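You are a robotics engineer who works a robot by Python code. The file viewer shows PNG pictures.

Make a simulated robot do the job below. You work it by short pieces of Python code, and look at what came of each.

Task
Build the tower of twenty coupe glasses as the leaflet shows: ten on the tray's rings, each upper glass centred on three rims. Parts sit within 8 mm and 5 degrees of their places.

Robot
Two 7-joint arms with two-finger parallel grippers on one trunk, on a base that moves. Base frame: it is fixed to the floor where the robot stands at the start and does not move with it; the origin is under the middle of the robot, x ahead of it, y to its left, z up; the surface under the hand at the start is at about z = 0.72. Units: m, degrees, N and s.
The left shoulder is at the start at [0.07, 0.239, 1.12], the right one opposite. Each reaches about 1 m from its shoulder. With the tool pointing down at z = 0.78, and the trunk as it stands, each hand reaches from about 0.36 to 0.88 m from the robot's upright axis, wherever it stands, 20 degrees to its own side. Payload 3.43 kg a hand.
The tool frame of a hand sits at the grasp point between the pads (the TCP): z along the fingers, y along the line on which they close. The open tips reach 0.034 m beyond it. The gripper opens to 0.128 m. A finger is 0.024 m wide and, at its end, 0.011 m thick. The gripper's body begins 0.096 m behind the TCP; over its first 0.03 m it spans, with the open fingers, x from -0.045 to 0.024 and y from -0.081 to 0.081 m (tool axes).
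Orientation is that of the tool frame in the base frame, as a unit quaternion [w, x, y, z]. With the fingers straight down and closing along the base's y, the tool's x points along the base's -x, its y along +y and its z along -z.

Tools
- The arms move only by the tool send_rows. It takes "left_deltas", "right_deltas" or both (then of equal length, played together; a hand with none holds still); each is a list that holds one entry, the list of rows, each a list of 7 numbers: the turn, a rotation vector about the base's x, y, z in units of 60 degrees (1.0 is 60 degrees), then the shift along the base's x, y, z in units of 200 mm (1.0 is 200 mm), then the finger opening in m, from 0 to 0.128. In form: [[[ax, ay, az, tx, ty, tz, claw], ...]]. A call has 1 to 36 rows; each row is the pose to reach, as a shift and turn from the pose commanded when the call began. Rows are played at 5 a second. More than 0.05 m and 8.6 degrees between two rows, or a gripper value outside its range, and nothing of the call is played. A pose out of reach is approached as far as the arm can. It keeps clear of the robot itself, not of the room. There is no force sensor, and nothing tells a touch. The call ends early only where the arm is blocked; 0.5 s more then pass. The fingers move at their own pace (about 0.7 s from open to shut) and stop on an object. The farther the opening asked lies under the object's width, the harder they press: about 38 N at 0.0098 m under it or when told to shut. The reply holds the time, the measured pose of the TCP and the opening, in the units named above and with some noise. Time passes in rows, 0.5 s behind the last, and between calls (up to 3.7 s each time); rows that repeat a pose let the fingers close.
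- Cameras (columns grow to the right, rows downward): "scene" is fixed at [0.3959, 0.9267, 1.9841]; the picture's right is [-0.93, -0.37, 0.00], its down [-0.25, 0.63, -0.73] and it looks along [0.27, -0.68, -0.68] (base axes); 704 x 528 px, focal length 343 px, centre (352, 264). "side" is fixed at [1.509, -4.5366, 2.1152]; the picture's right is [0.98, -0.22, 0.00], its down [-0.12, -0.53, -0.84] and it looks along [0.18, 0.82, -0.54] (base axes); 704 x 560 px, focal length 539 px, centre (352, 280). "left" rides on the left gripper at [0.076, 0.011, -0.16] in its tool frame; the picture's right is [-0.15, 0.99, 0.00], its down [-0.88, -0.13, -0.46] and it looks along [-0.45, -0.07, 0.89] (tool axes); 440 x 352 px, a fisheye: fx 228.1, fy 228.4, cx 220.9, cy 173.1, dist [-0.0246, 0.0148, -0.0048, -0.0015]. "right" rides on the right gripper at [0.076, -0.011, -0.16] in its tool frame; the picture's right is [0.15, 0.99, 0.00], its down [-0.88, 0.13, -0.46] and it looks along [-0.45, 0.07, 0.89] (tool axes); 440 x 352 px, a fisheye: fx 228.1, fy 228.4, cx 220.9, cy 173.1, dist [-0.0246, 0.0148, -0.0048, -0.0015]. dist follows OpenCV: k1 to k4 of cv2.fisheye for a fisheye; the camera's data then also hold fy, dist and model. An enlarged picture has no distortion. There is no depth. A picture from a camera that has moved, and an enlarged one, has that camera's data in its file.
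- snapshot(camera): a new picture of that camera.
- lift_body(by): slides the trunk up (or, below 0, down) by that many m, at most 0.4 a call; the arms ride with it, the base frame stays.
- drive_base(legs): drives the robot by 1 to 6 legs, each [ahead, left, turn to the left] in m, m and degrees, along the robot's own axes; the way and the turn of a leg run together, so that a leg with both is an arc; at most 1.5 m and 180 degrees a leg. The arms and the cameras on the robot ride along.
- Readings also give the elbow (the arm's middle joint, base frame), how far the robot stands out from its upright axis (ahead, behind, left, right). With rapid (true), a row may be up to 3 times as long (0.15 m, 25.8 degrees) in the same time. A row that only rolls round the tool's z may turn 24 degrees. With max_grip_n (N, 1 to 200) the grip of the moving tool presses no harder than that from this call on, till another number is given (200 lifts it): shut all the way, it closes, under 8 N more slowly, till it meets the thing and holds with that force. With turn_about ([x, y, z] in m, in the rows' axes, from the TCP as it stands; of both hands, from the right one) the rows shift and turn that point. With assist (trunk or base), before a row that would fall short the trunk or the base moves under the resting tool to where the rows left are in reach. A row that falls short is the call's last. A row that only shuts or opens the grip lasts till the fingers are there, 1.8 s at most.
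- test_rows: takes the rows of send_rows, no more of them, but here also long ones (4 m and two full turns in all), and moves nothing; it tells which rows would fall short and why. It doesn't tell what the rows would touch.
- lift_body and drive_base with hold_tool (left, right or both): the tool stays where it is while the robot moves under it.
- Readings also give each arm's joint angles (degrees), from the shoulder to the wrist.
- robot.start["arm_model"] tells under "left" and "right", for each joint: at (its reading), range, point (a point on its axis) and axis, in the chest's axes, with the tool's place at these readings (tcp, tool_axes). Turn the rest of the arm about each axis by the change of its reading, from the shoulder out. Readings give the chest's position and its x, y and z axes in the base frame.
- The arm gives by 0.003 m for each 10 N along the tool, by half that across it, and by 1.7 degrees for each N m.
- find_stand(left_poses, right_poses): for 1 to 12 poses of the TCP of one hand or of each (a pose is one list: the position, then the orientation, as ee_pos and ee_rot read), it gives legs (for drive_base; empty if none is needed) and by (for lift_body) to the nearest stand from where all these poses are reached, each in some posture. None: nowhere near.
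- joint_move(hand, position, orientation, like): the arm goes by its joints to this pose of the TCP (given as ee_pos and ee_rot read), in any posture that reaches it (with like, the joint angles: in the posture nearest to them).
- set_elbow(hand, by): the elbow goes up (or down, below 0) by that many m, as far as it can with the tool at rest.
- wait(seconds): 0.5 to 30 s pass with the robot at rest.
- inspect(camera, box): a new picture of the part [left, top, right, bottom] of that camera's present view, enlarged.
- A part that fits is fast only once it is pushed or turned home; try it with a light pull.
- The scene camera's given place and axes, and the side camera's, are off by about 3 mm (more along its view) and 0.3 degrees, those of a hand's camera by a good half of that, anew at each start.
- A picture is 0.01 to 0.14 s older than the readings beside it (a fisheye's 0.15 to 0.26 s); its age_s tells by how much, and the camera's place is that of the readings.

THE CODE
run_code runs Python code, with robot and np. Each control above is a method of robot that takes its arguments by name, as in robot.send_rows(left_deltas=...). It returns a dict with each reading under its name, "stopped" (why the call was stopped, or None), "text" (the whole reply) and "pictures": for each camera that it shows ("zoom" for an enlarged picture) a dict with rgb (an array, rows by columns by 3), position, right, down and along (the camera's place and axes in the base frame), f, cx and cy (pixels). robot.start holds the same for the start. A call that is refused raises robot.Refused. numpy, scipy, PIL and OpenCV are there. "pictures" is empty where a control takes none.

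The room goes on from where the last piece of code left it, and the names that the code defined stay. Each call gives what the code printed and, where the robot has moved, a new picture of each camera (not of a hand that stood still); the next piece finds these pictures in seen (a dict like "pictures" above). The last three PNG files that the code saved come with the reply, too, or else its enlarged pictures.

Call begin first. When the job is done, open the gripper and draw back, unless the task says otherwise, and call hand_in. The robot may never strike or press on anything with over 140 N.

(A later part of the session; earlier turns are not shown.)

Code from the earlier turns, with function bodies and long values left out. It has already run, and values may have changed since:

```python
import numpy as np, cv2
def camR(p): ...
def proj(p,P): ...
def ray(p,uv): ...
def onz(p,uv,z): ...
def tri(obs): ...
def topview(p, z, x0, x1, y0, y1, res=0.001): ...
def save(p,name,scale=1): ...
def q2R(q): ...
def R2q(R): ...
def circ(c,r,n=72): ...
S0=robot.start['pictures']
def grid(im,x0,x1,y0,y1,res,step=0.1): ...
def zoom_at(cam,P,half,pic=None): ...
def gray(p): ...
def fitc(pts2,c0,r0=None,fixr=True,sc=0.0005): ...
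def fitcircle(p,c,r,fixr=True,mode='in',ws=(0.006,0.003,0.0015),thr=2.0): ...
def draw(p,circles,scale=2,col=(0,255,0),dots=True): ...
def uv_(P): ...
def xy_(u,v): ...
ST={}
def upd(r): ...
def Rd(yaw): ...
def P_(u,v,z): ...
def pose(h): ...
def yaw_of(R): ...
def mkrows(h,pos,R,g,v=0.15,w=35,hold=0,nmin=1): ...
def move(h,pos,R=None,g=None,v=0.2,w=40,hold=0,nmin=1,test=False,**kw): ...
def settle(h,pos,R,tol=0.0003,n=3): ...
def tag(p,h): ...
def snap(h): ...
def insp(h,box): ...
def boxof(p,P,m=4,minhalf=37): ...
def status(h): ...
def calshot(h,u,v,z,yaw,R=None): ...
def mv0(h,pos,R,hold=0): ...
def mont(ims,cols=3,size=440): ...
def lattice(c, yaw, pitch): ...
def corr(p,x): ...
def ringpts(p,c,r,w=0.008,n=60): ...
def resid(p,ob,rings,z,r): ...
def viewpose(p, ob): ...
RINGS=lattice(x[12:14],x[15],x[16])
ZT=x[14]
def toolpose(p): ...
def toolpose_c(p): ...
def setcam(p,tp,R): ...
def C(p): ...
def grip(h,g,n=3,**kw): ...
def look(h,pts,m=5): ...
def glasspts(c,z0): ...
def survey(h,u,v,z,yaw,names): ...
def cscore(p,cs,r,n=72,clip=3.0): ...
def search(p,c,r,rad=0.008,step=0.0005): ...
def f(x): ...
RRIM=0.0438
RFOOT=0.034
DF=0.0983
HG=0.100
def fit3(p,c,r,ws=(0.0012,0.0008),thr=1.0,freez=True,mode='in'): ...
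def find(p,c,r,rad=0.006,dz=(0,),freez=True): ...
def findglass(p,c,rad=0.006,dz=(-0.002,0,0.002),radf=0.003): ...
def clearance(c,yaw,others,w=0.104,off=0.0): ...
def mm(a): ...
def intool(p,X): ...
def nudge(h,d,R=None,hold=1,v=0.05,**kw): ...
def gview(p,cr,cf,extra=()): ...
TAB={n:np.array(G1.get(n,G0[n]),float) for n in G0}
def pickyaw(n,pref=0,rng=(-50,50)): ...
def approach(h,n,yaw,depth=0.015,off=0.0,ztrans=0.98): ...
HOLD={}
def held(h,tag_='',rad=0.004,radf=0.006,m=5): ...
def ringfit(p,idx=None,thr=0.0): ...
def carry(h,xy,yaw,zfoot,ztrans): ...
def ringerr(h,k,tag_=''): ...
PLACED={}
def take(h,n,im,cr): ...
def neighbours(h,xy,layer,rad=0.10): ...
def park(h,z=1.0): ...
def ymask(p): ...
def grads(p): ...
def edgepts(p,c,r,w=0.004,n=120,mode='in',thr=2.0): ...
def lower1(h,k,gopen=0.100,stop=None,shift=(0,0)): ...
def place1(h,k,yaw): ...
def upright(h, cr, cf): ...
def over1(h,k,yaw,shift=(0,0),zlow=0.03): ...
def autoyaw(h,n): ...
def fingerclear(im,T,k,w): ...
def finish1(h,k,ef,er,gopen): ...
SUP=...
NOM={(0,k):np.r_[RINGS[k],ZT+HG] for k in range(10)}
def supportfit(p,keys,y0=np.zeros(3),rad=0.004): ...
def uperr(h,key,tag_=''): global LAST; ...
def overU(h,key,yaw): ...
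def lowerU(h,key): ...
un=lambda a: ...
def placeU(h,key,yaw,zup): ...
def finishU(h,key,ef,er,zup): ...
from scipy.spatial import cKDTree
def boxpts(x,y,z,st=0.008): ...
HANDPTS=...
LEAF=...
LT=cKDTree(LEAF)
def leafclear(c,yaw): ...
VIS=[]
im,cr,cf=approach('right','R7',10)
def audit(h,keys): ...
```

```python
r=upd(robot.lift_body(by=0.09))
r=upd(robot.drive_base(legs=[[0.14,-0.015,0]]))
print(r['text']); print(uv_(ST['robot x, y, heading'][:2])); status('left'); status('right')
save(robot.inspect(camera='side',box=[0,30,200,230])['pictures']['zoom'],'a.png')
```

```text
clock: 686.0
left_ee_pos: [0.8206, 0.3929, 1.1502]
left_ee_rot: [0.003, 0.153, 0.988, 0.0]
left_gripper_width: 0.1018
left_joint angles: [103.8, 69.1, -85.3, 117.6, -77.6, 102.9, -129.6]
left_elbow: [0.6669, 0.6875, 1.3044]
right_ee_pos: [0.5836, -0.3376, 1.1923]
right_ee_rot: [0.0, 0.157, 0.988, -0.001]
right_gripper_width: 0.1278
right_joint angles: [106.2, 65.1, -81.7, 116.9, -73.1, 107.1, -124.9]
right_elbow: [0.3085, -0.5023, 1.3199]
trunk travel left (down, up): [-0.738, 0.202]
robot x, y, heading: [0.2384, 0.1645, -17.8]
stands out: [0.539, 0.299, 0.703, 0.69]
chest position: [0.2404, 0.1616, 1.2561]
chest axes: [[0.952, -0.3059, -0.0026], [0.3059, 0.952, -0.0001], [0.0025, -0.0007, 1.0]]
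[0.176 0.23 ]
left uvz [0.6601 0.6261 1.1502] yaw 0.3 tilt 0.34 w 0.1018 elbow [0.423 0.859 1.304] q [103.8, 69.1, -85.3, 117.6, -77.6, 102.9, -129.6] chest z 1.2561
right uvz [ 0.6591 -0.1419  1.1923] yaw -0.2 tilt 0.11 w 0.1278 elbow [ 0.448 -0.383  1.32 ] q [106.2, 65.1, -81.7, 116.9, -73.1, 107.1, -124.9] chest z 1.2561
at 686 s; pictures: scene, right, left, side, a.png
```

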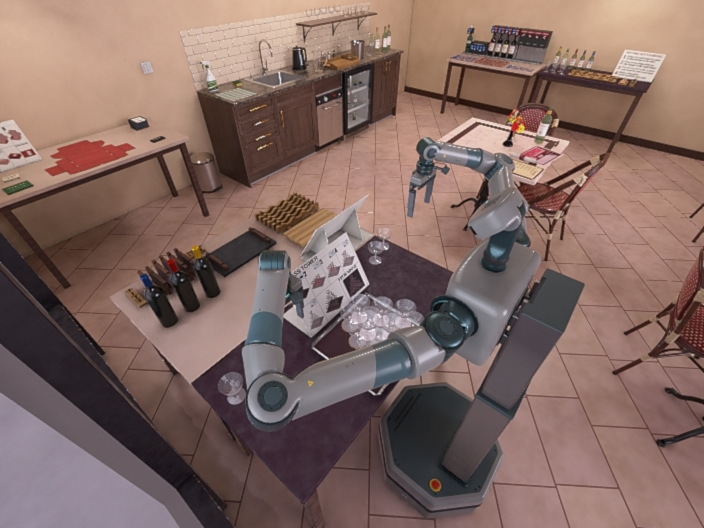

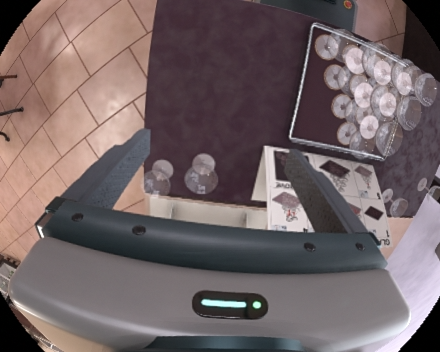

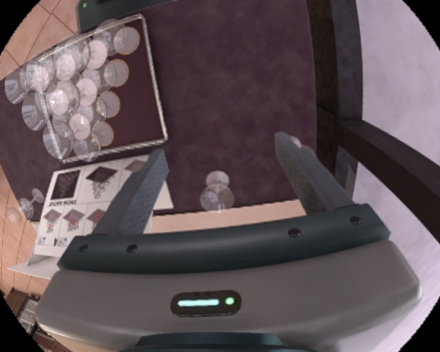

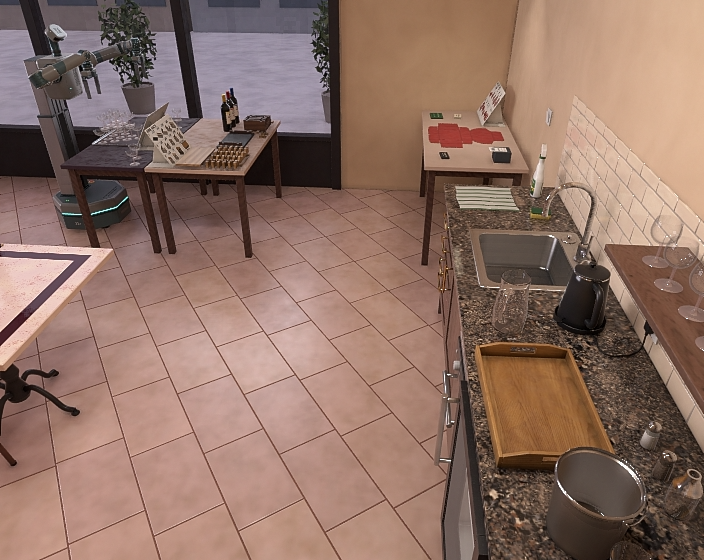

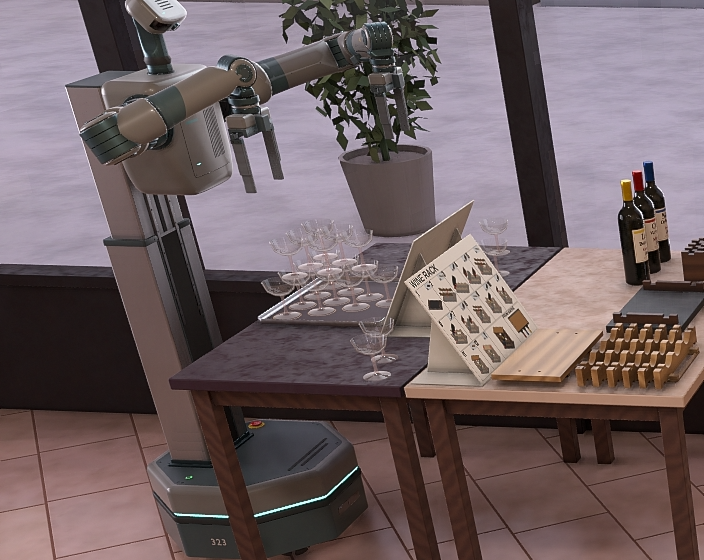

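```python
def testpath(h,wps):
    p,Rc=pose(h); rows=[]
    for pos,yaw in wps:
        rv=(Rd(yaw)*Rc.inv()).as_rotvec(); rows.append([*map(float,np.degrees(rv)/60),*map(float,(np.asarray(pos)-p)/0.2),0.1])
    return robot.test_rows(**{h+'_deltas':[rows]})['text']
for h,n,y0,key,y1 in (('right','R8',-15,(2,2),0),('right','R9',-15,(2,1),0),('left','L10',20,(2,0),-55),('left','L11',10,(3,0),0)):
    c=TAB[n]; t=NOM[key]; zt=1.185 if key[0]==2 else 1.2
    print(n,testpath(h,[(np.r_[c,1.16],y0),(np.r_[c,0.835],y0)]))
    print('   ',testpath(h,[(np.r_[c,zt],y0),(np.r_[t[:2],zt],y1),(t+[0,0,0.017],y1),(np.r_[t[:2],zt+0.03],y1)]))
```

```text
R8 every row is in reach
    every row is in reach
R9 every row is in reach
    every row is in reach
L10 every row is in reach
    every row is in reach
L11 every row is in reach
    every row is in reach
at 686 s; pictures: scene, side
```

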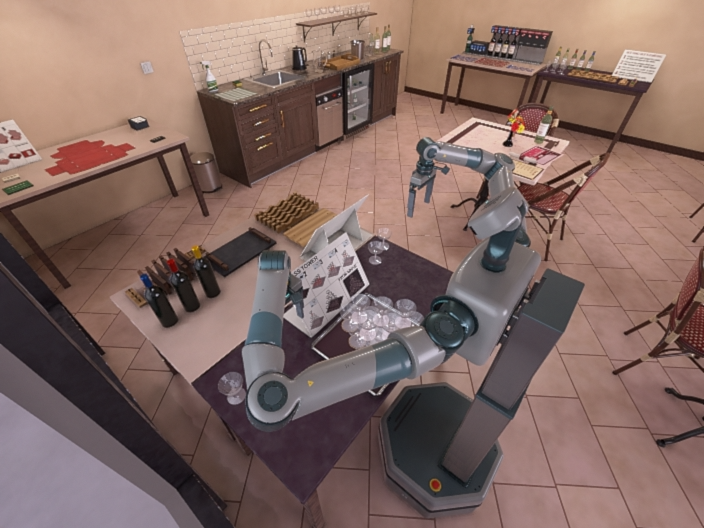

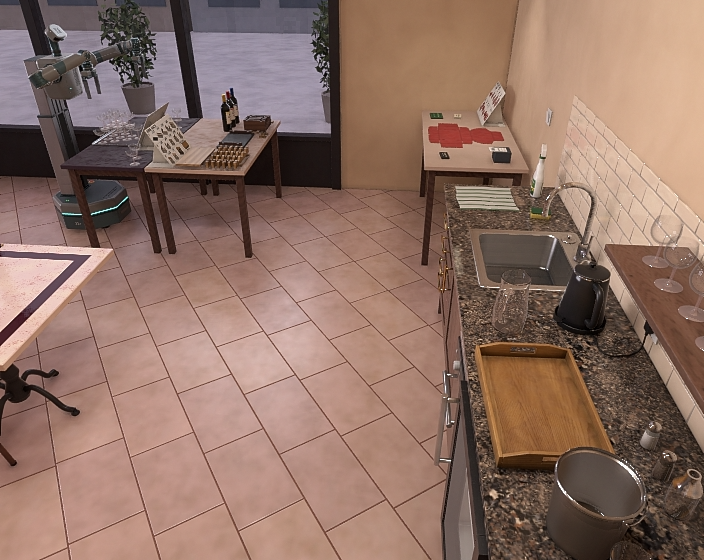

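```python
VIS=[]
move('right',np.r_[TAB['R8'],1.12],Rd(-15))
im,cr,cf=approach('right','R8',-15); status('right'); take('right','R8',im,cr)
overU('right',(2,2),0); cr,cf,ef,er=lowerU('right',(2,2)); status('right')
save(mont(VIS+LAST,3,520),'a.png')
save(zoom_at('side',NOM[(2,2)]-[0,0,0.1],34,S0['side']),'b.png')
```

```text
R8 hover: rim [ 0.7885 -0.4263  0.8195] 0.77 foot-rim [ 0.2 -0.3] 0.99 in tool [-0.6 -0.6 95. ]
R8 hover: rim [ 0.7887 -0.4252  0.8188] 0.79 foot-rim [-0.  -0.1] 1.00 in tool [ 0.5  0.1 49.7]
  down: rim [ 0.7888 -0.4252  0.8193] 0.82 foot-rim [0. 0.] 0.99 in tool [ 0.3  0.7 18.6]
right uvz [ 0.8817 -0.1634  0.8377] yaw -15.0 tilt 0.11 w 0.1055 elbow [ 0.57  -0.277  1.167] q [74.3, 42.5, -91.1, 67.5, -96.5, 74.7, -138.9] chest z 1.2595
  lifted rim [ 0.7894 -0.425   0.8357] 0.76 foot-rim [0. 0.] tilt 0.0 0.99 in tool [ 0.1  0.8 17.5] w 0.0848
  over rim [0.6524 0.0742 1.0753] 0.59 foot-rim [ 0.3 -0.4] tilt 0.3 0.77 in tool [-0.5  1.2 18.4] w 0.0848
     supports off [0.5 0.5 0.3] 0.72 rings off [0.5 0.1 0.3] 127 | foot err [-0.4 -0.5] rim err [-0.7 -0.1 49.2] tcp z 1.0933
  z30 rim [0.6531 0.0728 1.0565] 0.49 foot-rim [ 0.3 -0.4] tilt 0.3 0.82 in tool [-0.4  1.1 18.2] w 0.0848
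     supports off [ 0.4  0.2 -2. ] 0.73 rings off [ 0.7 -0.1 -2.3] 145 | foot err [ 0.3 -1.7] rim err [-0.  -1.3 32.8] tcp z 1.0742
  z10 rim [0.6524 0.0737 1.0332] 0.48 foot-rim [ 0.1 -0.4] tilt 0.2 0.66 in tool [-0.6  1.2 18.4] w 0.0848
     supports off [-0.5 -0.1  0.1] 0.69 rings off [-0.3 -0.5  0. ] 176 | foot err [ 0.3 -0.4] rim err [0.2 0.  7.4] tcp z 1.0517
  z3 rim [0.6524 0.0755 1.0294] 0.56 foot-rim [-0.1 -0.3] tilt 0.2 0.71 in tool [-0.7  1.2 18.4] w 0.0848
     supports off [ 0.1  0.8 -0.3] 0.67 rings off [ 0.1  0.4 -0.2] 179 | foot err [-0.4  0.5] rim err [-0.4  0.9  3.9] tcp z 1.0475
right uvz [0.5968 0.2714 1.0475] yaw -0.0 tilt 0.23 w 0.0848 elbow [ 0.671 -0.06   1.29 ] q [93.8, 11.1, -89.1, 120.2, -86.4, 89.5, -70.6] chest z 1.2569
at 714 s; pictures: scene, right, side, a.png, b.png
```

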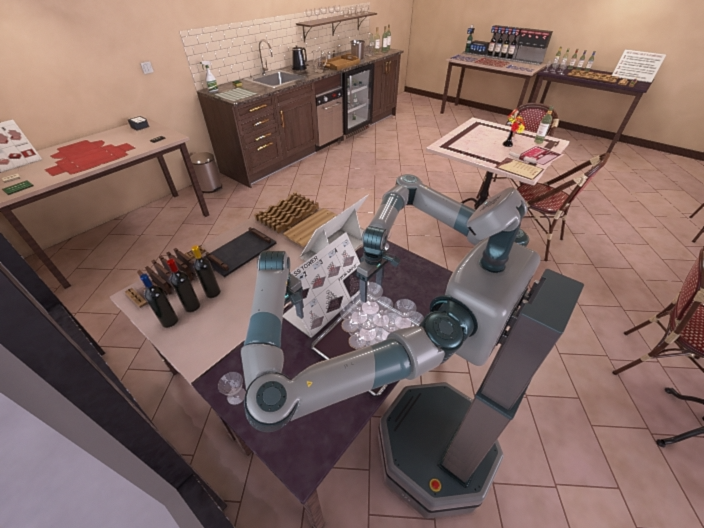

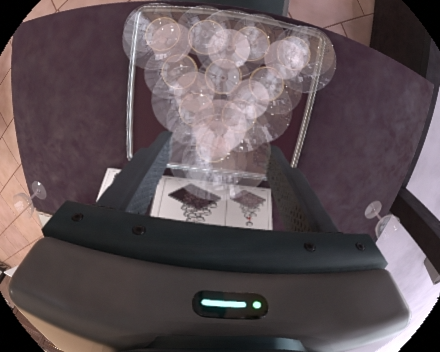

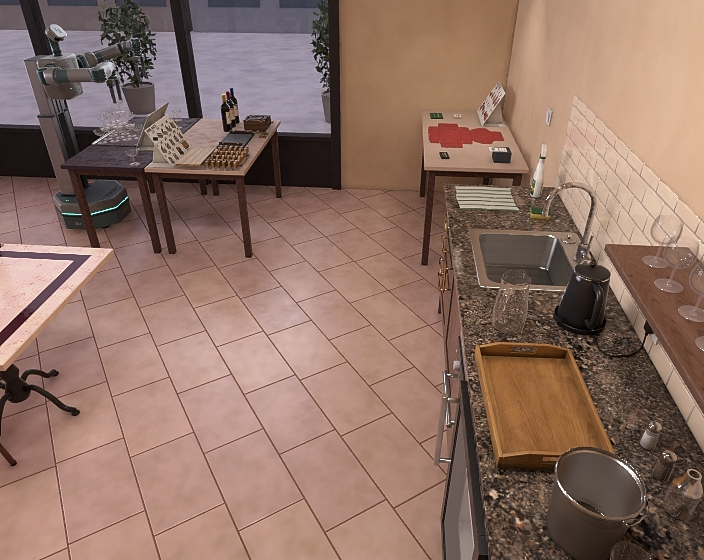

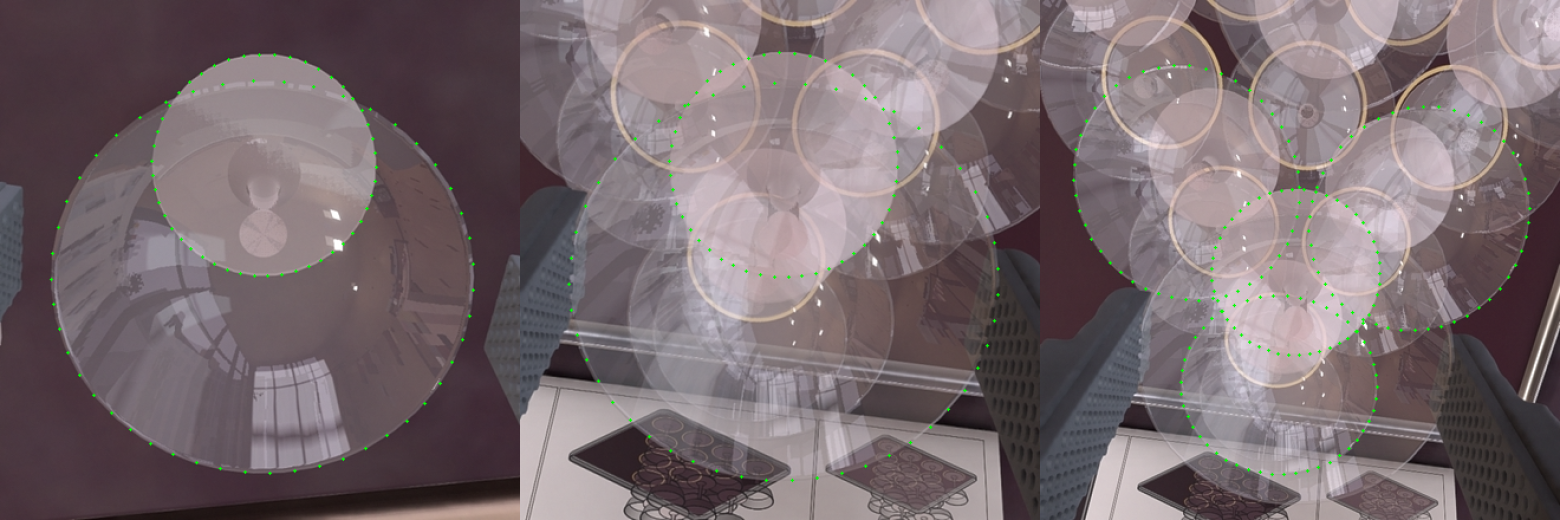

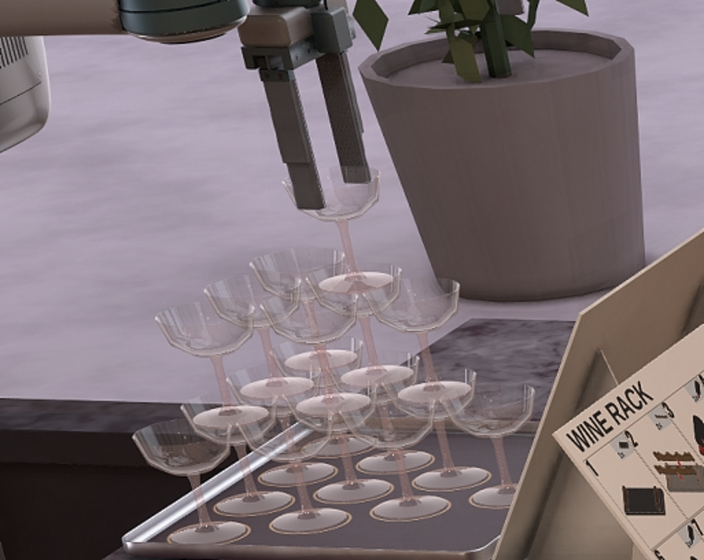

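```python
HZ0={'right':0.0175}
_uperr=uperr; _take=take
def take(h,n,im,cr):
    _take(h,n,im,cr); HZ0[h]=HOLD[h][2]
def uperr(h,key,tag_=''):
    cr,cf,ef,er=_uperr(h,key,tag_)
    if tag_!='released': er=er+[0,0,0.6*np.clip(HOLD[h][2]-HZ0[h]-0.0003,0,0.0012)]
    return cr,cf,ef,er
VIS=[]
cr,cf,ef,er=uperr('right',(2,2),'z3')
finishU('right',(2,2),ef,er,1.16)
move('right',P_(0.66,-0.14,1.16),Rd(-15))
save(zoom_at('side',NOM[(2,2)]-[0,0,0.1],34,S0['side']),'b.png')
im,cr,cf=approach('right','R9',-10); status('right'); take('right','R9',im,cr)
overU('right',(2,1),0); cr,cf,ef,er=lowerU('right',(2,1)); status('right')
save(mont(VIS+LAST,3,520),'a.png')
```

```text
z3 rim [0.6523 0.0755 1.0293] 0.53 foot-rim [ 0.1 -0.4] tilt 0.2 0.71 in tool [-0.6  1.1 18.6] w 0.0848
     supports off [ 0.1  0.8 -0.2] 0.66 rings off [ 0.1  0.4 -0.3] 219 | foot err [-0.4  0.5] rim err [-0.5  0.9  3.7] tcp z 1.0475
  touch rim [0.6529 0.0758 1.0258] 0.57 foot-rim [-0.2 -0.3] tilt 0.2 0.68 in tool [-0.5  1.2 18.3] w 0.0848
     supports off [0.5 1.1 0.3] 0.69 rings off [0.6 0.8 0.5] 168 | foot err [-0.5  0.6] rim err [-0.3  0.8 -0.3] tcp z 1.0444
  released rim [0.6518 0.0754 1.0259] 0.63 foot-rim [ 0.2 -0. ] tilt 0.1 0.71 in tool [-0.2  0.6 16.6] w 0.102
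     supports off [ 0.1  1.  -0.3] 0.67 rings off [ 0.2  0.7 -0.3] 182 | foot err [-0.7  0.5] rim err [-0.9  0.5  0.5] tcp z 1.0424
right uvz [0.5964 0.2703 1.1602] yaw -0.0 tilt 0.11 w 0.102 elbow [ 0.662 -0.061  1.358] q [103.1, 11.1, -80.3, 116.5, -73.4, 94.9, -72.6] chest z 1.2564
R9 hover: rim [ 0.7835 -0.5551  0.8207] 0.74 foot-rim [ 0.2 -0.2] 0.98 in tool [ 2.7  1.7 94.3]
R9 hover: rim [ 0.7841 -0.5557  0.8193] 0.72 foot-rim [ 0.1 -0.1] 0.99 in tool [ 0.7  0.9 50. ]
  down: rim [ 0.7841 -0.5563  0.8198] 0.61 foot-rim [ 0.1 -0.2] 0.97 in tool [-0.5 -0.2 18.6]
right uvz [ 0.9164 -0.2882  0.8382] yaw -9.6 tilt 0.23 w 0.1059 elbow [ 0.586 -0.252  1.156] q [72.2, 38.6, -82.4, 38.1, -95.5, 76.7, -171.1] chest z 1.2608
  lifted rim [ 0.785  -0.5547  0.8331] 0.46 foot-rim [ 0.5 -0.5] tilt 0.4 0.68 in tool [-0.8  0.9 19.2] w 0.0872
  over rim [0.5609 0.0541 1.1634] 0.64 foot-rim [ 0.3 -1.3] tilt 0.8 0.84 in tool [-0.8  0.6 17.5] w 0.0872
     supports off [-0.1 -0.6  1.4] 0.52 rings off [ 0.4 -0.3  0.6] 164 | foot err [-1.4 -1.2] rim err [ -1.8   0.  136. ] tcp z 1.1808
  neighbours {(2, 2): ([0.6, 0.0], 0.57)}
  z30 rim [0.5622 0.0548 1.0565] 0.51 foot-rim [ 0.2 -0.3] tilt 0.2 0.73 in tool [-0.9  0.7 17.5] w 0.0872
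     supports off [-0.3  0.3 -0.6] 0.48 rings off [ 0.3  1.  -0.6] 208 | foot err [ 0.  -0.4] rim err [-0.2 -0.2 31.2] tcp z 1.0739
  z10 rim [0.5628 0.0548 1.0369] 0.50 foot-rim [ 0.2 -0.4] tilt 0.3 0.66 in tool [-0.8  0.7 17.4] w 0.0872
     supports off [-0.3  0.2  0.6] 0.51 rings off [-0.1  0.6  0.5] 251 | foot err [ 0.5 -0.5] rim err [ 0.3 -0.1 10.4] tcp z 1.0542
  z3 rim [0.5621 0.055  1.0279] 0.52 foot-rim [ 0.2 -0.4] tilt 0.2 0.73 in tool [-0.8  0.7 17.4] w 0.0872
     supports off [-0.6  0.3 -0.3] 0.49 rings off [-0.2  0.6 -0.3] 257 | foot err [ 0.2 -0.4] rim err [-0.   0.   2.3] tcp z 1.0447
right uvz [0.5173 0.2238 1.0447] yaw -0.3 tilt 0.26 w 0.0872 elbow [ 0.664 -0.078  1.327] q [100.4, 13.4, -93.7, 136.3, -83.9, 81.7, -57.7] chest z 1.2526
at 756 s; pictures: scene, right, side, b.png, a.png
```

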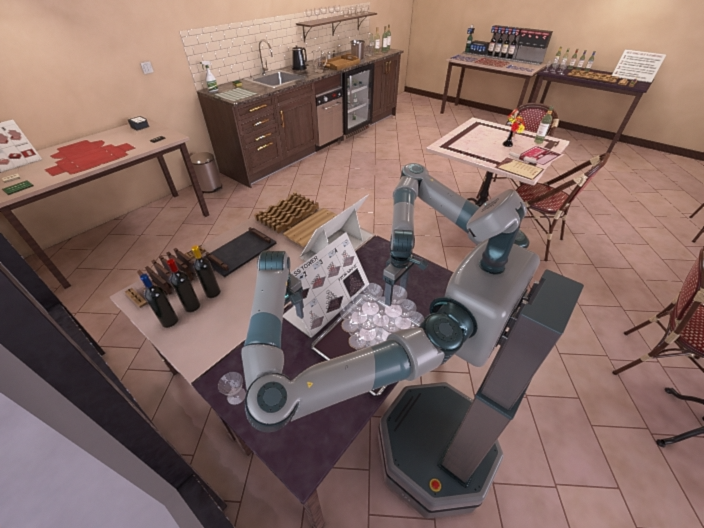

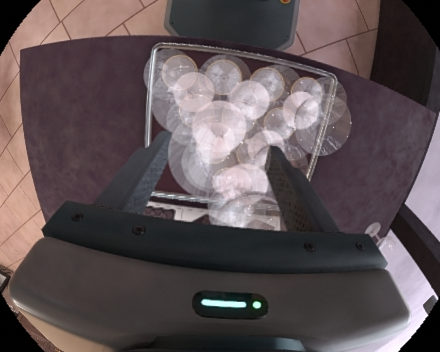

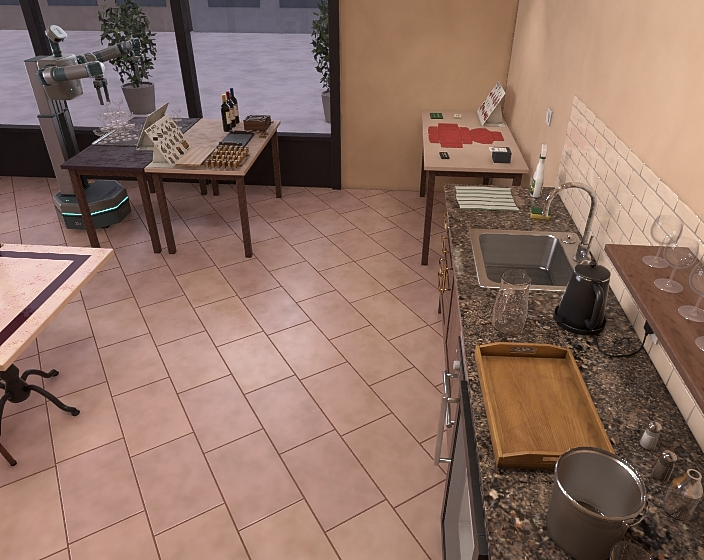

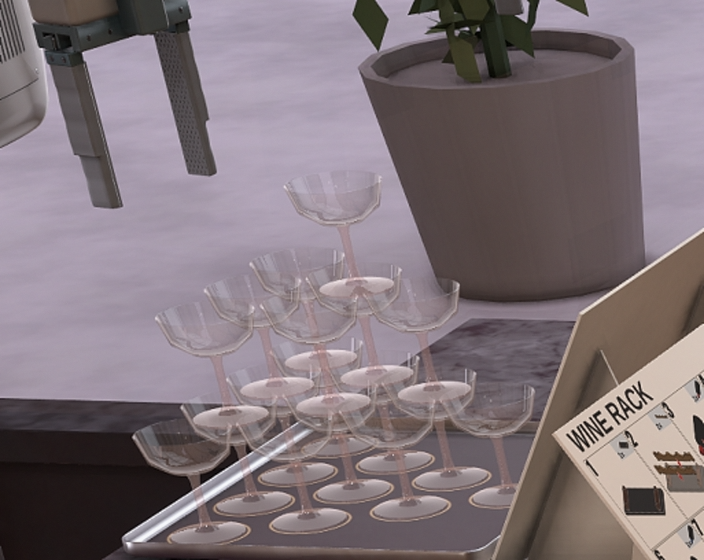

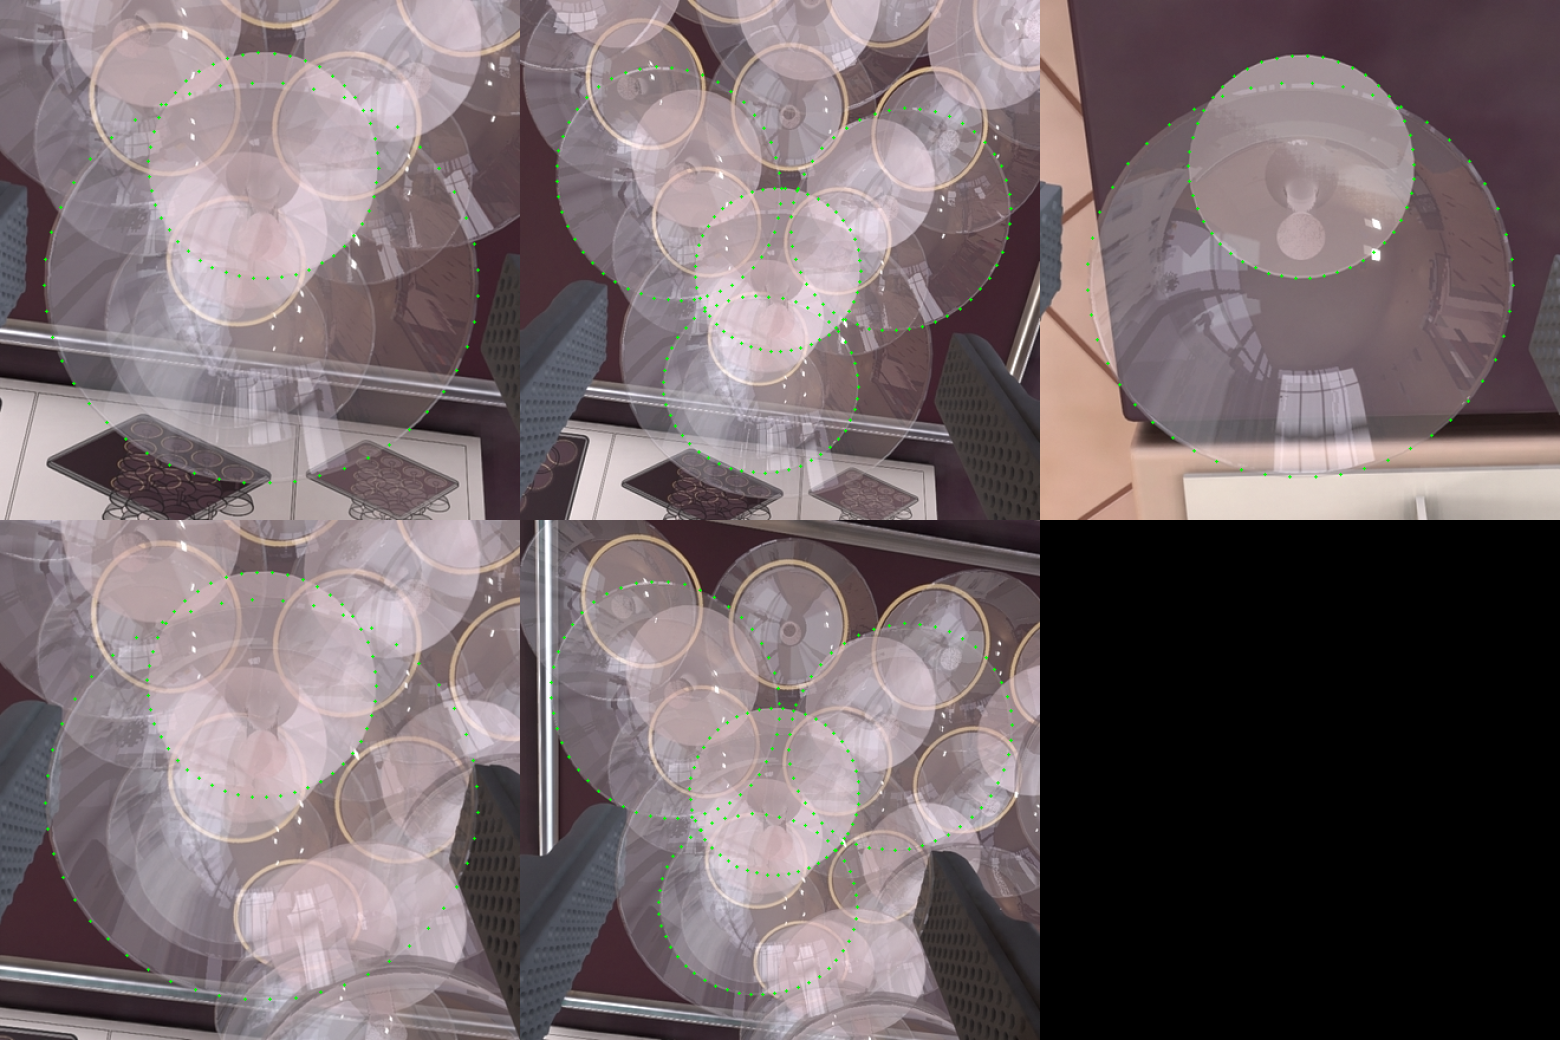

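```python
VIS=[]
finishU('right',(2,1),ef,er,1.16)
move('right',P_(0.62,-0.14,1.16),Rd(0))
move('left',np.r_[TAB['L10'],1.12],Rd(25))
im,cr,cf=approach('left','L10',25); status('left'); take('left','L10',im,cr)
overU('left',(2,0),-55); cr,cf,ef,er=lowerU('left',(2,0)); status('left')
save(mont(VIS+LAST,3,520),'a.png')
save(zoom_at('side',NOM[(2,2)]-[0,0,0.1],34,S0['side']),'b.png')
```

```text
touch rim [0.5623 0.0551 1.0267] 0.54 foot-rim [ 0.1 -0.3] tilt 0.2 0.72 in tool [-0.8  0.7 17.4] w 0.0872
     supports off [-0.2 -0.6  0.5] 0.48 rings off [ 0.1 -0.1  0.4] 245 | foot err [-0.1  0.7] rim err [-0.2  1.   0.3] tcp z 1.0431
  released rim [0.5619 0.0548 1.0262] 0.49 foot-rim [-0.  -0.2] tilt 0.1 0.73 in tool [-0.5  0.1 17.9] w 0.1023
     supports off [-0.2 -0.6  0.2] 0.46 rings off [ 0.1 -0.7  0.1] 240 | foot err [-0.6  0.6] rim err [-0.6  0.8  0.1] tcp z 1.0441
right uvz [0.5173 0.2231 1.1586] yaw -0.2 tilt 0.67 w 0.1023 elbow [ 0.64  -0.095  1.404] q [110.2, 15.7, -82.3, 131.8, -66.7, 86.0, -63.0] chest z 1.2533
L10 hover: rim [1.039  0.5071 0.8203] 0.81 foot-rim [-0.1 -0.1] 0.99 in tool [ 1.  -0.7 93.1]
L10 hover: rim [1.0386 0.5075 0.8194] 0.86 foot-rim [-0.  -0.2] 0.98 in tool [ 0.1 -0.1 49.7]
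  down: rim [1.0377 0.508  0.82  ] 0.89 foot-rim [-0.1 -0.1] 0.98 in tool [-0.9  0.2 18.1]
left uvz [0.8316 0.8011 0.8384] yaw 24.9 tilt 0.47 w 0.1062 elbow [0.506 0.802 1.179] q [73.8, 55.1, -91.4, 60.5, -90.8, 72.8, -149.5] chest z 1.2543
  lifted rim [1.0376 0.5076 0.8353] 0.81 foot-rim [-0.2  0. ] tilt 0.1 1.00 in tool [-0.9  0.6 18.2] w 0.087
  over rim [0.5918 0.1416 1.1615] 0.57 foot-rim [-0.2 -0.9] tilt 0.5 0.60 in tool [-0.9  0.6 18.2] w 0.087
     supports off [ 0.2  1.4 -0. ] 0.65 rings off [0.3 1.3 0.6] 209 | foot err [ 0.3 -2.8] rim err [  0.5  -1.9 135.6] tcp z 1.1803
  neighbours {(2, 2): ([0.7, 0.9], 0.54), (2, 1): ([0.2, 0.3], 0.6)}
  z30 rim [0.5916 0.1438 1.0539] 0.69 foot-rim [0.1 0.2] tilt 0.1 0.81 in tool [-1.3  0.7 19.6] w 0.087
     supports off [ 0.5  0.2 -0.9] 0.65 rings off [ 0.4 -0.1 -0.5] 196 | foot err [0.1 1.7] rim err [-0.   1.5 28.9] tcp z 1.0738
  z10 rim [0.5924 0.1422 1.034 ] 0.70 foot-rim [0.2 0.1] tilt 0.1 0.76 in tool [-1.2  0.7 19.3] w 0.087
     supports off [ 1.4 -0.2 -0.5] 0.65 rings off [ 1.2 -0.4 -0.2] 199 | foot err [0.1 0.3] rim err [-0.   0.2  8.6] tcp z 1.0533
  z3 rim [0.5915 0.1415 1.0283] 0.71 foot-rim [0.  0.2] tilt 0.1 0.71 in tool [-1.3  0.7 19.4] w 0.087
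     supports off [ 0.2  0.1 -0.5] 0.65 rings off [-0.  -0.1 -0.2] 220 | foot err [ 0.3 -0.6] rim err [ 0.3 -0.8  2.8] tcp z 1.0469
left uvz [0.5187 0.317  1.0469] yaw -54.9 tilt 0.62 w 0.087 elbow [0.641 0.629 1.3  ] q [97.1, 26.2, -89.3, 144.0, -83.1, 87.7, -117.2] chest z 1.2495
at 797 s; pictures: scene, right, left, side, a.png, b.png
```

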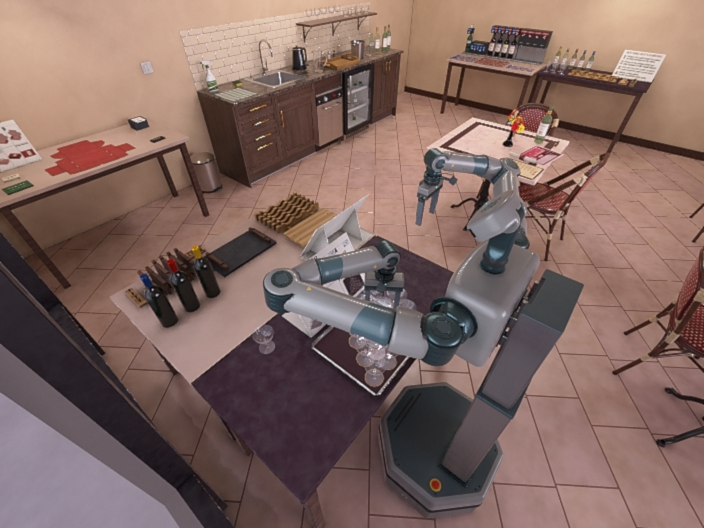

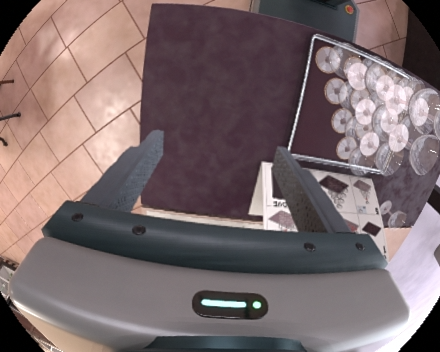

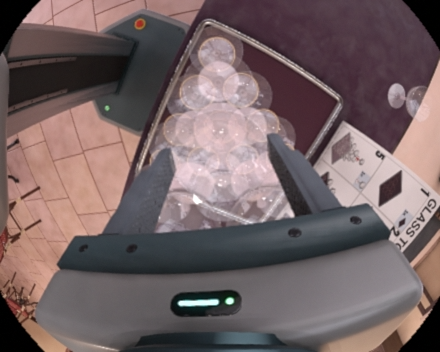

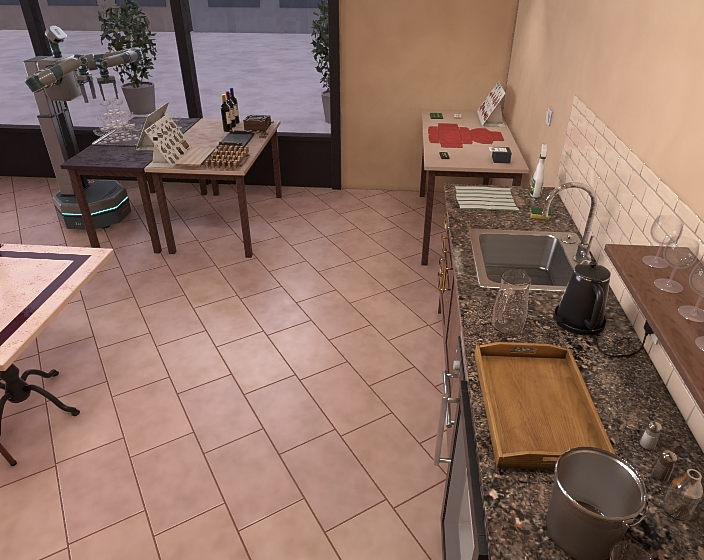

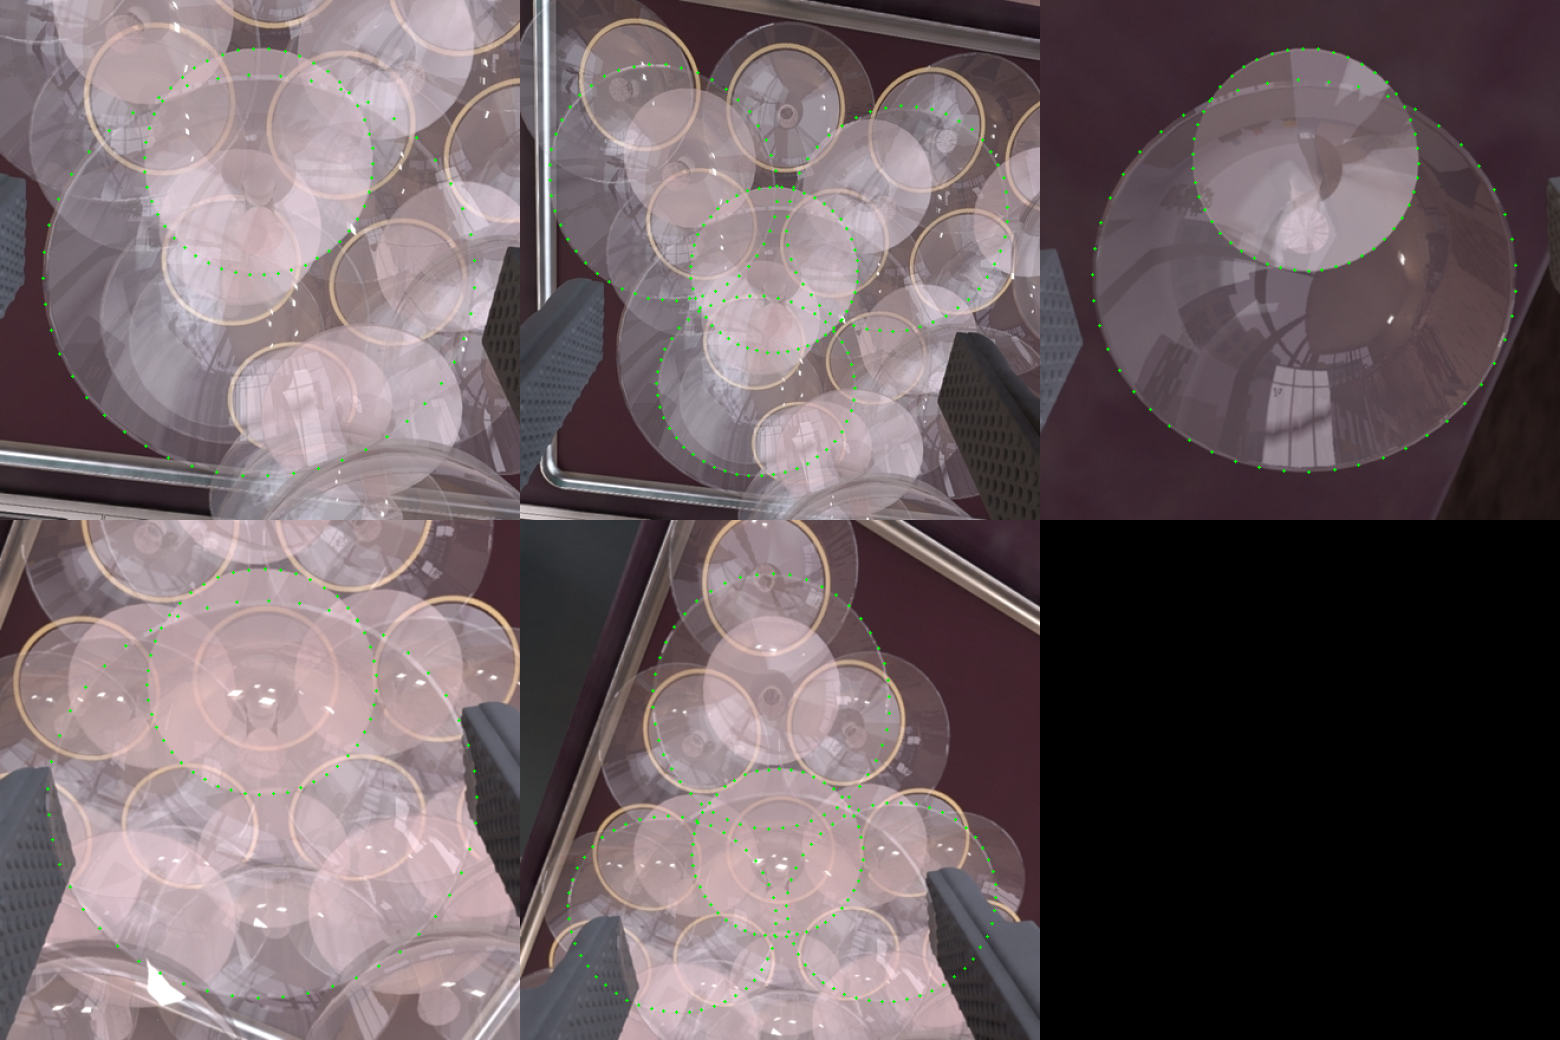

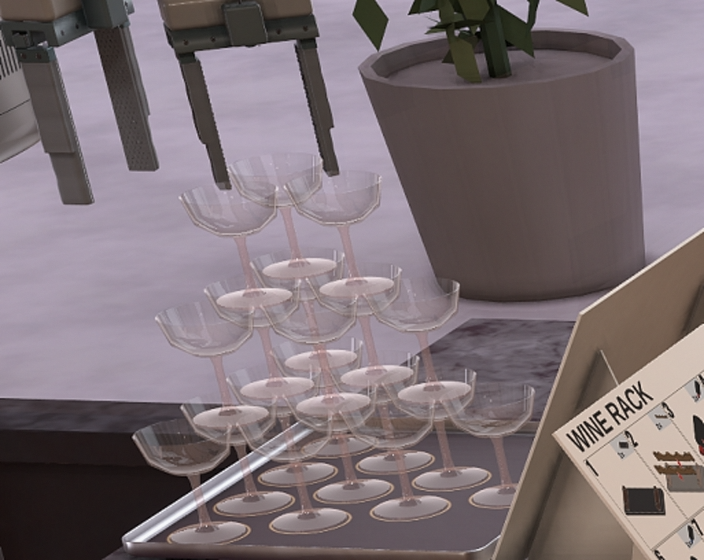

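```python
VIS=[]
cr,cf,ef,er=uperr('left',(2,0),'z3')
finishU('left',(2,0),ef*0,er,1.18)
move('left',P_(0.60,0.28,1.19),Rd(0),g=0.128,v=0.1); upd(robot.wait(seconds=0.6)); status('left')
save(audit('left',[k for k in PLACED if k[0]==2]),'a.png')
save(zoom_at('side',NOM[(2,2)]-[0,0,0.1],34,S0['side']),'b.png')
```

```text
z3 rim [0.5915 0.1415 1.0283] 0.68 foot-rim [0.1 0.2] tilt 0.1 0.68 in tool [-1.2  0.7 19.4] w 0.087
     supports off [ 0.2  0.1 -0.5] 0.64 rings off [-0.  -0.1 -0.1] 216 | foot err [ 0.3 -0.6] rim err [ 0.3 -0.8  2.9] tcp z 1.0469
  touch rim [0.591  0.1414 1.026 ] 0.68 foot-rim [0.1 0.2] tilt 0.1 0.66 in tool [-1.2  0.7 19.2] w 0.087
     supports off [ 0.3 -0.   0.3] 0.64 rings off [ 0.1 -0.2  0.6] 223 | foot err [-0.3 -0.5] rim err [-0.4 -0.7 -0.2] tcp z 1.0448
  released rim [0.5915 0.1415 1.0247] 0.66 foot-rim [-0.2 -0.2] tilt 0.2 0.62 in tool [-0.6  0.8 19.9] w 0.102
     supports off [ 0.5 -0.3 -0.7] 0.66 rings off [ 0.4 -0.8 -0.3] 220 | foot err [-0.3 -0.5] rim err [-0.1 -0.3 -0.5] tcp z 1.0452
left uvz [0.5176 0.3157 1.1815] yaw -54.9 tilt 0.62 w 0.102 elbow [0.614 0.641 1.397] q [110.7, 27.6, -77.6, 137.3, -61.4, 91.4, -122.9] chest z 1.2521
left uvz [0.6015 0.2796 1.1886] yaw 0.2 tilt 0.11 w 0.1279 elbow [0.612 0.619 1.423] q [114.6, 25.1, -88.0, 122.6, -64.8, 88.3, -82.3] chest z 1.2537
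ring off [-0.3 -1.3 -1.1] 137
(2, 2) rim err [-0.4  1.4] 0.62 foot err [-0.5  1. ] 0.79 stored [-0.9  0.5 -0.4]
(2, 1) rim err [-0.5  1. ] 0.67 foot err [-0.7  0.7] 0.74 stored [-0.6  0.8 -0.3]
(2, 0) rim err [0.1 0.9] 0.59 foot err [-0.   0.4] 0.92 stored [-0.1 -0.3 -0.5]
at 807 s; pictures: scene, left, side, a.png, b.png
```

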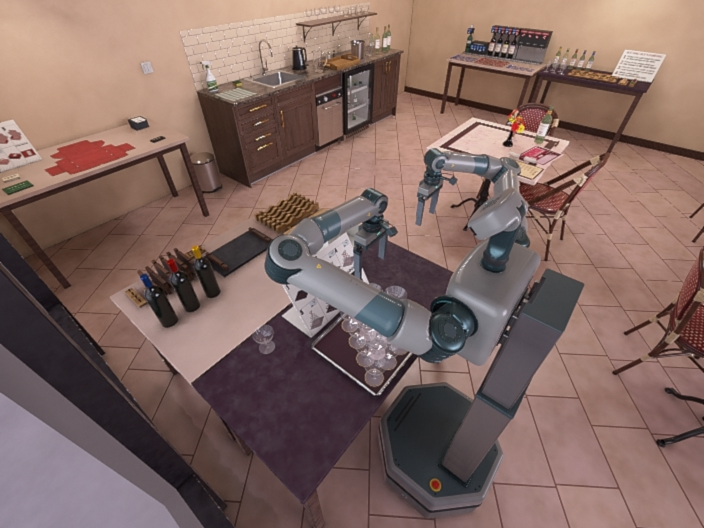

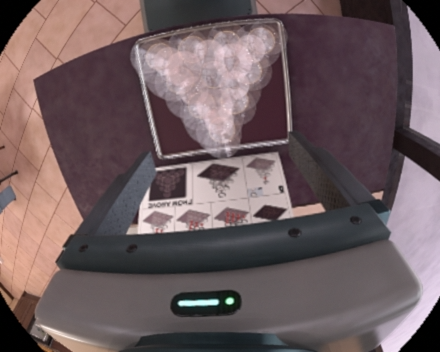

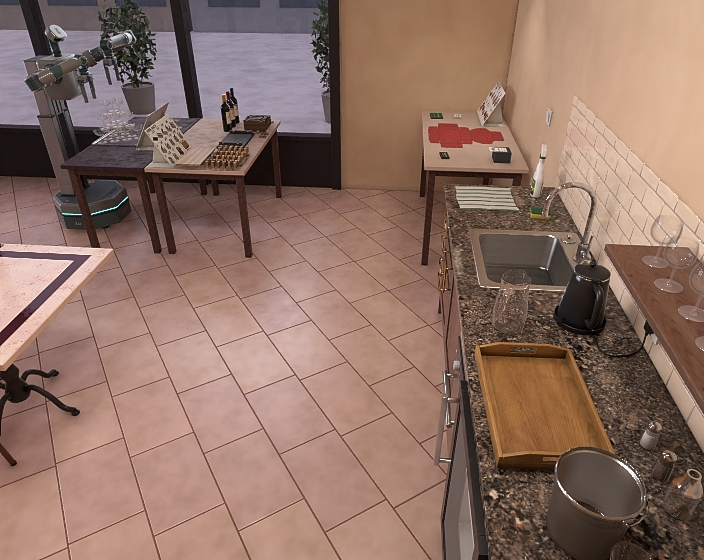

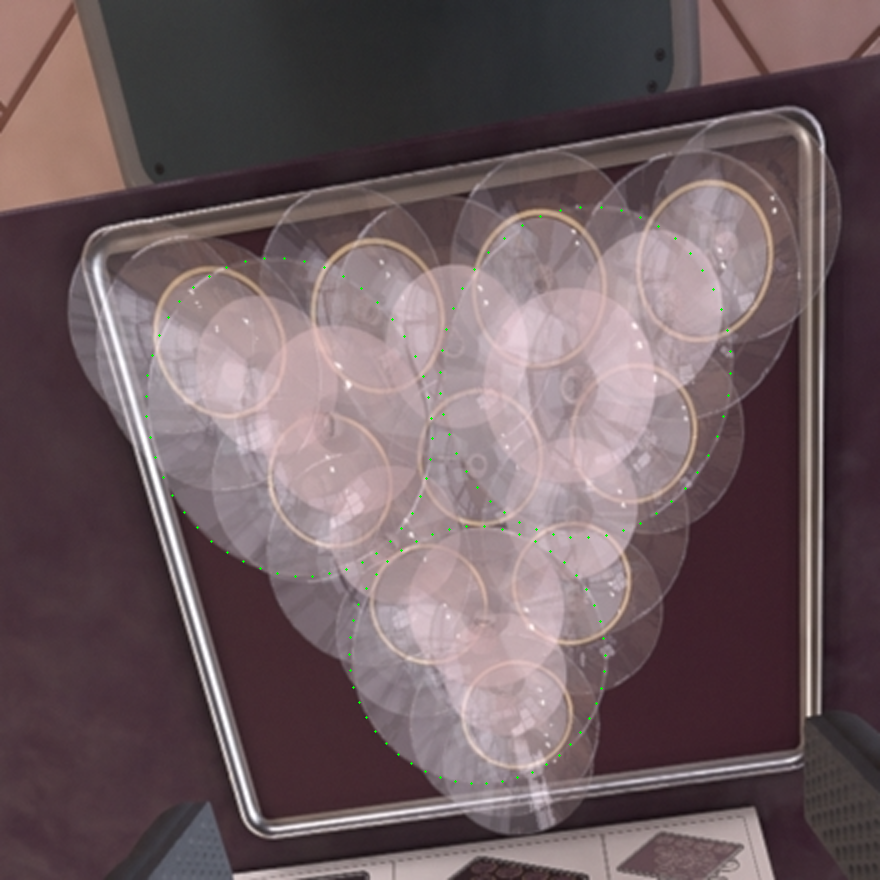

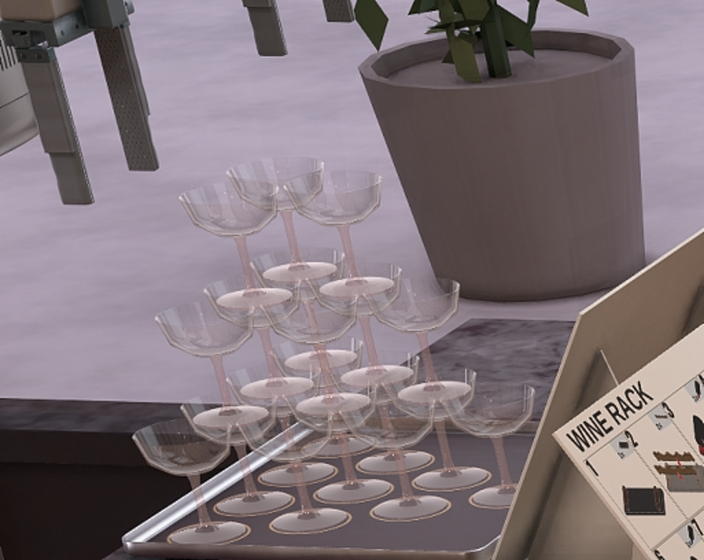

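```python
VIS=[]
move('left',P_(0.75,0.6,1.17),Rd(15))
im,cr,cf=approach('left','L11',15); status('left'); take('left','L11',im,cr)
overU('left',(3,0),0); cr,cf,ef,er=lowerU('left',(3,0)); status('left')
save(mont(VIS+LAST,3,520),'a.png')
save(zoom_at('side',NOM[(2,2)]-[0,0,0.06],38,S0['side']),'b.png')
```

```text
L11 hover: rim [1.046  0.2754 0.8201] 0.82 foot-rim [0.1 0. ] 0.99 in tool [-0.  -1.  91.9]
L11 hover: rim [1.0457 0.2755 0.8192] 0.84 foot-rim [ 0.1 -0.1] 0.99 in tool [-0.7  0.2 50.1]
  down: rim [1.0462 0.2763 0.8199] 0.76 foot-rim [0.1 0. ] 0.99 in tool [ 0.2 -0.6 19.1]
<string>:48: RuntimeWarning: invalid value encountered in arccos
left uvz [0.9107 0.5846 0.8389] yaw 14.9 tilt nan w 0.1064 elbow [0.605 0.695 1.182] q [80.7, 36.2, -101.0, 61.7, -88.9, 71.6, -139.1] chest z 1.2461
  lifted rim [1.045  0.2765 0.8335] 0.57 foot-rim [ 0.5 -0.9] tilt 0.6 0.97 in tool [ 0.4  0.6 18.8] w 0.0863
  over rim [0.6012 0.0906 1.1754] 0.66 foot-rim [ 0.4 -0. ] tilt 0.2 0.79 in tool [ 0.1  0.7 20.1] w 0.0863
     supports off [-0.3  0.5  1.5] 0.62 rings off [0.3 0.4 0.2] 113 | foot err [-0.4 -0.1] rim err [-0.8 -0.1 48.1] tcp z 1.1956
  z30 rim [0.6034 0.0907 1.1567] 0.61 foot-rim [ 0.3 -0.1] tilt 0.2 0.77 in tool [ 0.   0.7 20. ] w 0.0863
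     supports off [ 0.5 -0.2 -1.1] 0.62 rings off [ 0.9 -0.7 -2. ] 111 | foot err [1.2 0.6] rim err [ 0.8  0.7 32.1] tcp z 1.1775
  z10 rim [0.6024 0.0902 1.1351] 0.60 foot-rim [-0.1 -0.1] tilt 0.1 0.64 in tool [-0.2  0.8 20.1] w 0.0863
     supports off [-0.  -0.6  1.4] 0.59 rings off [-0.1 -1.   0.7] 113 | foot err [0.1 0.5] rim err [0.2 0.6 7.9] tcp z 1.156
  z3 rim [0.6021 0.0903 1.1295] 0.66 foot-rim [-0.2 -0. ] tilt 0.1 0.72 in tool [-0.3  0.8 20. ] w 0.0863
     supports off [0.1 1.1 0.9] 0.58 rings off [-0.2  0.7  0.2] 129 | foot err [-0.3 -0.9] rim err [-0.1 -0.9  2.8] tcp z 1.1495
left uvz [0.5449 0.27   1.1495] yaw 0.2 tilt 0.41 w 0.0863 elbow [0.617 0.599 1.422] q [115.1, 21.9, -89.7, 131.6, -66.0, 82.2, -71.8] chest z 1.2461
at 838 s; pictures: scene, left, side, a.png, b.png
```

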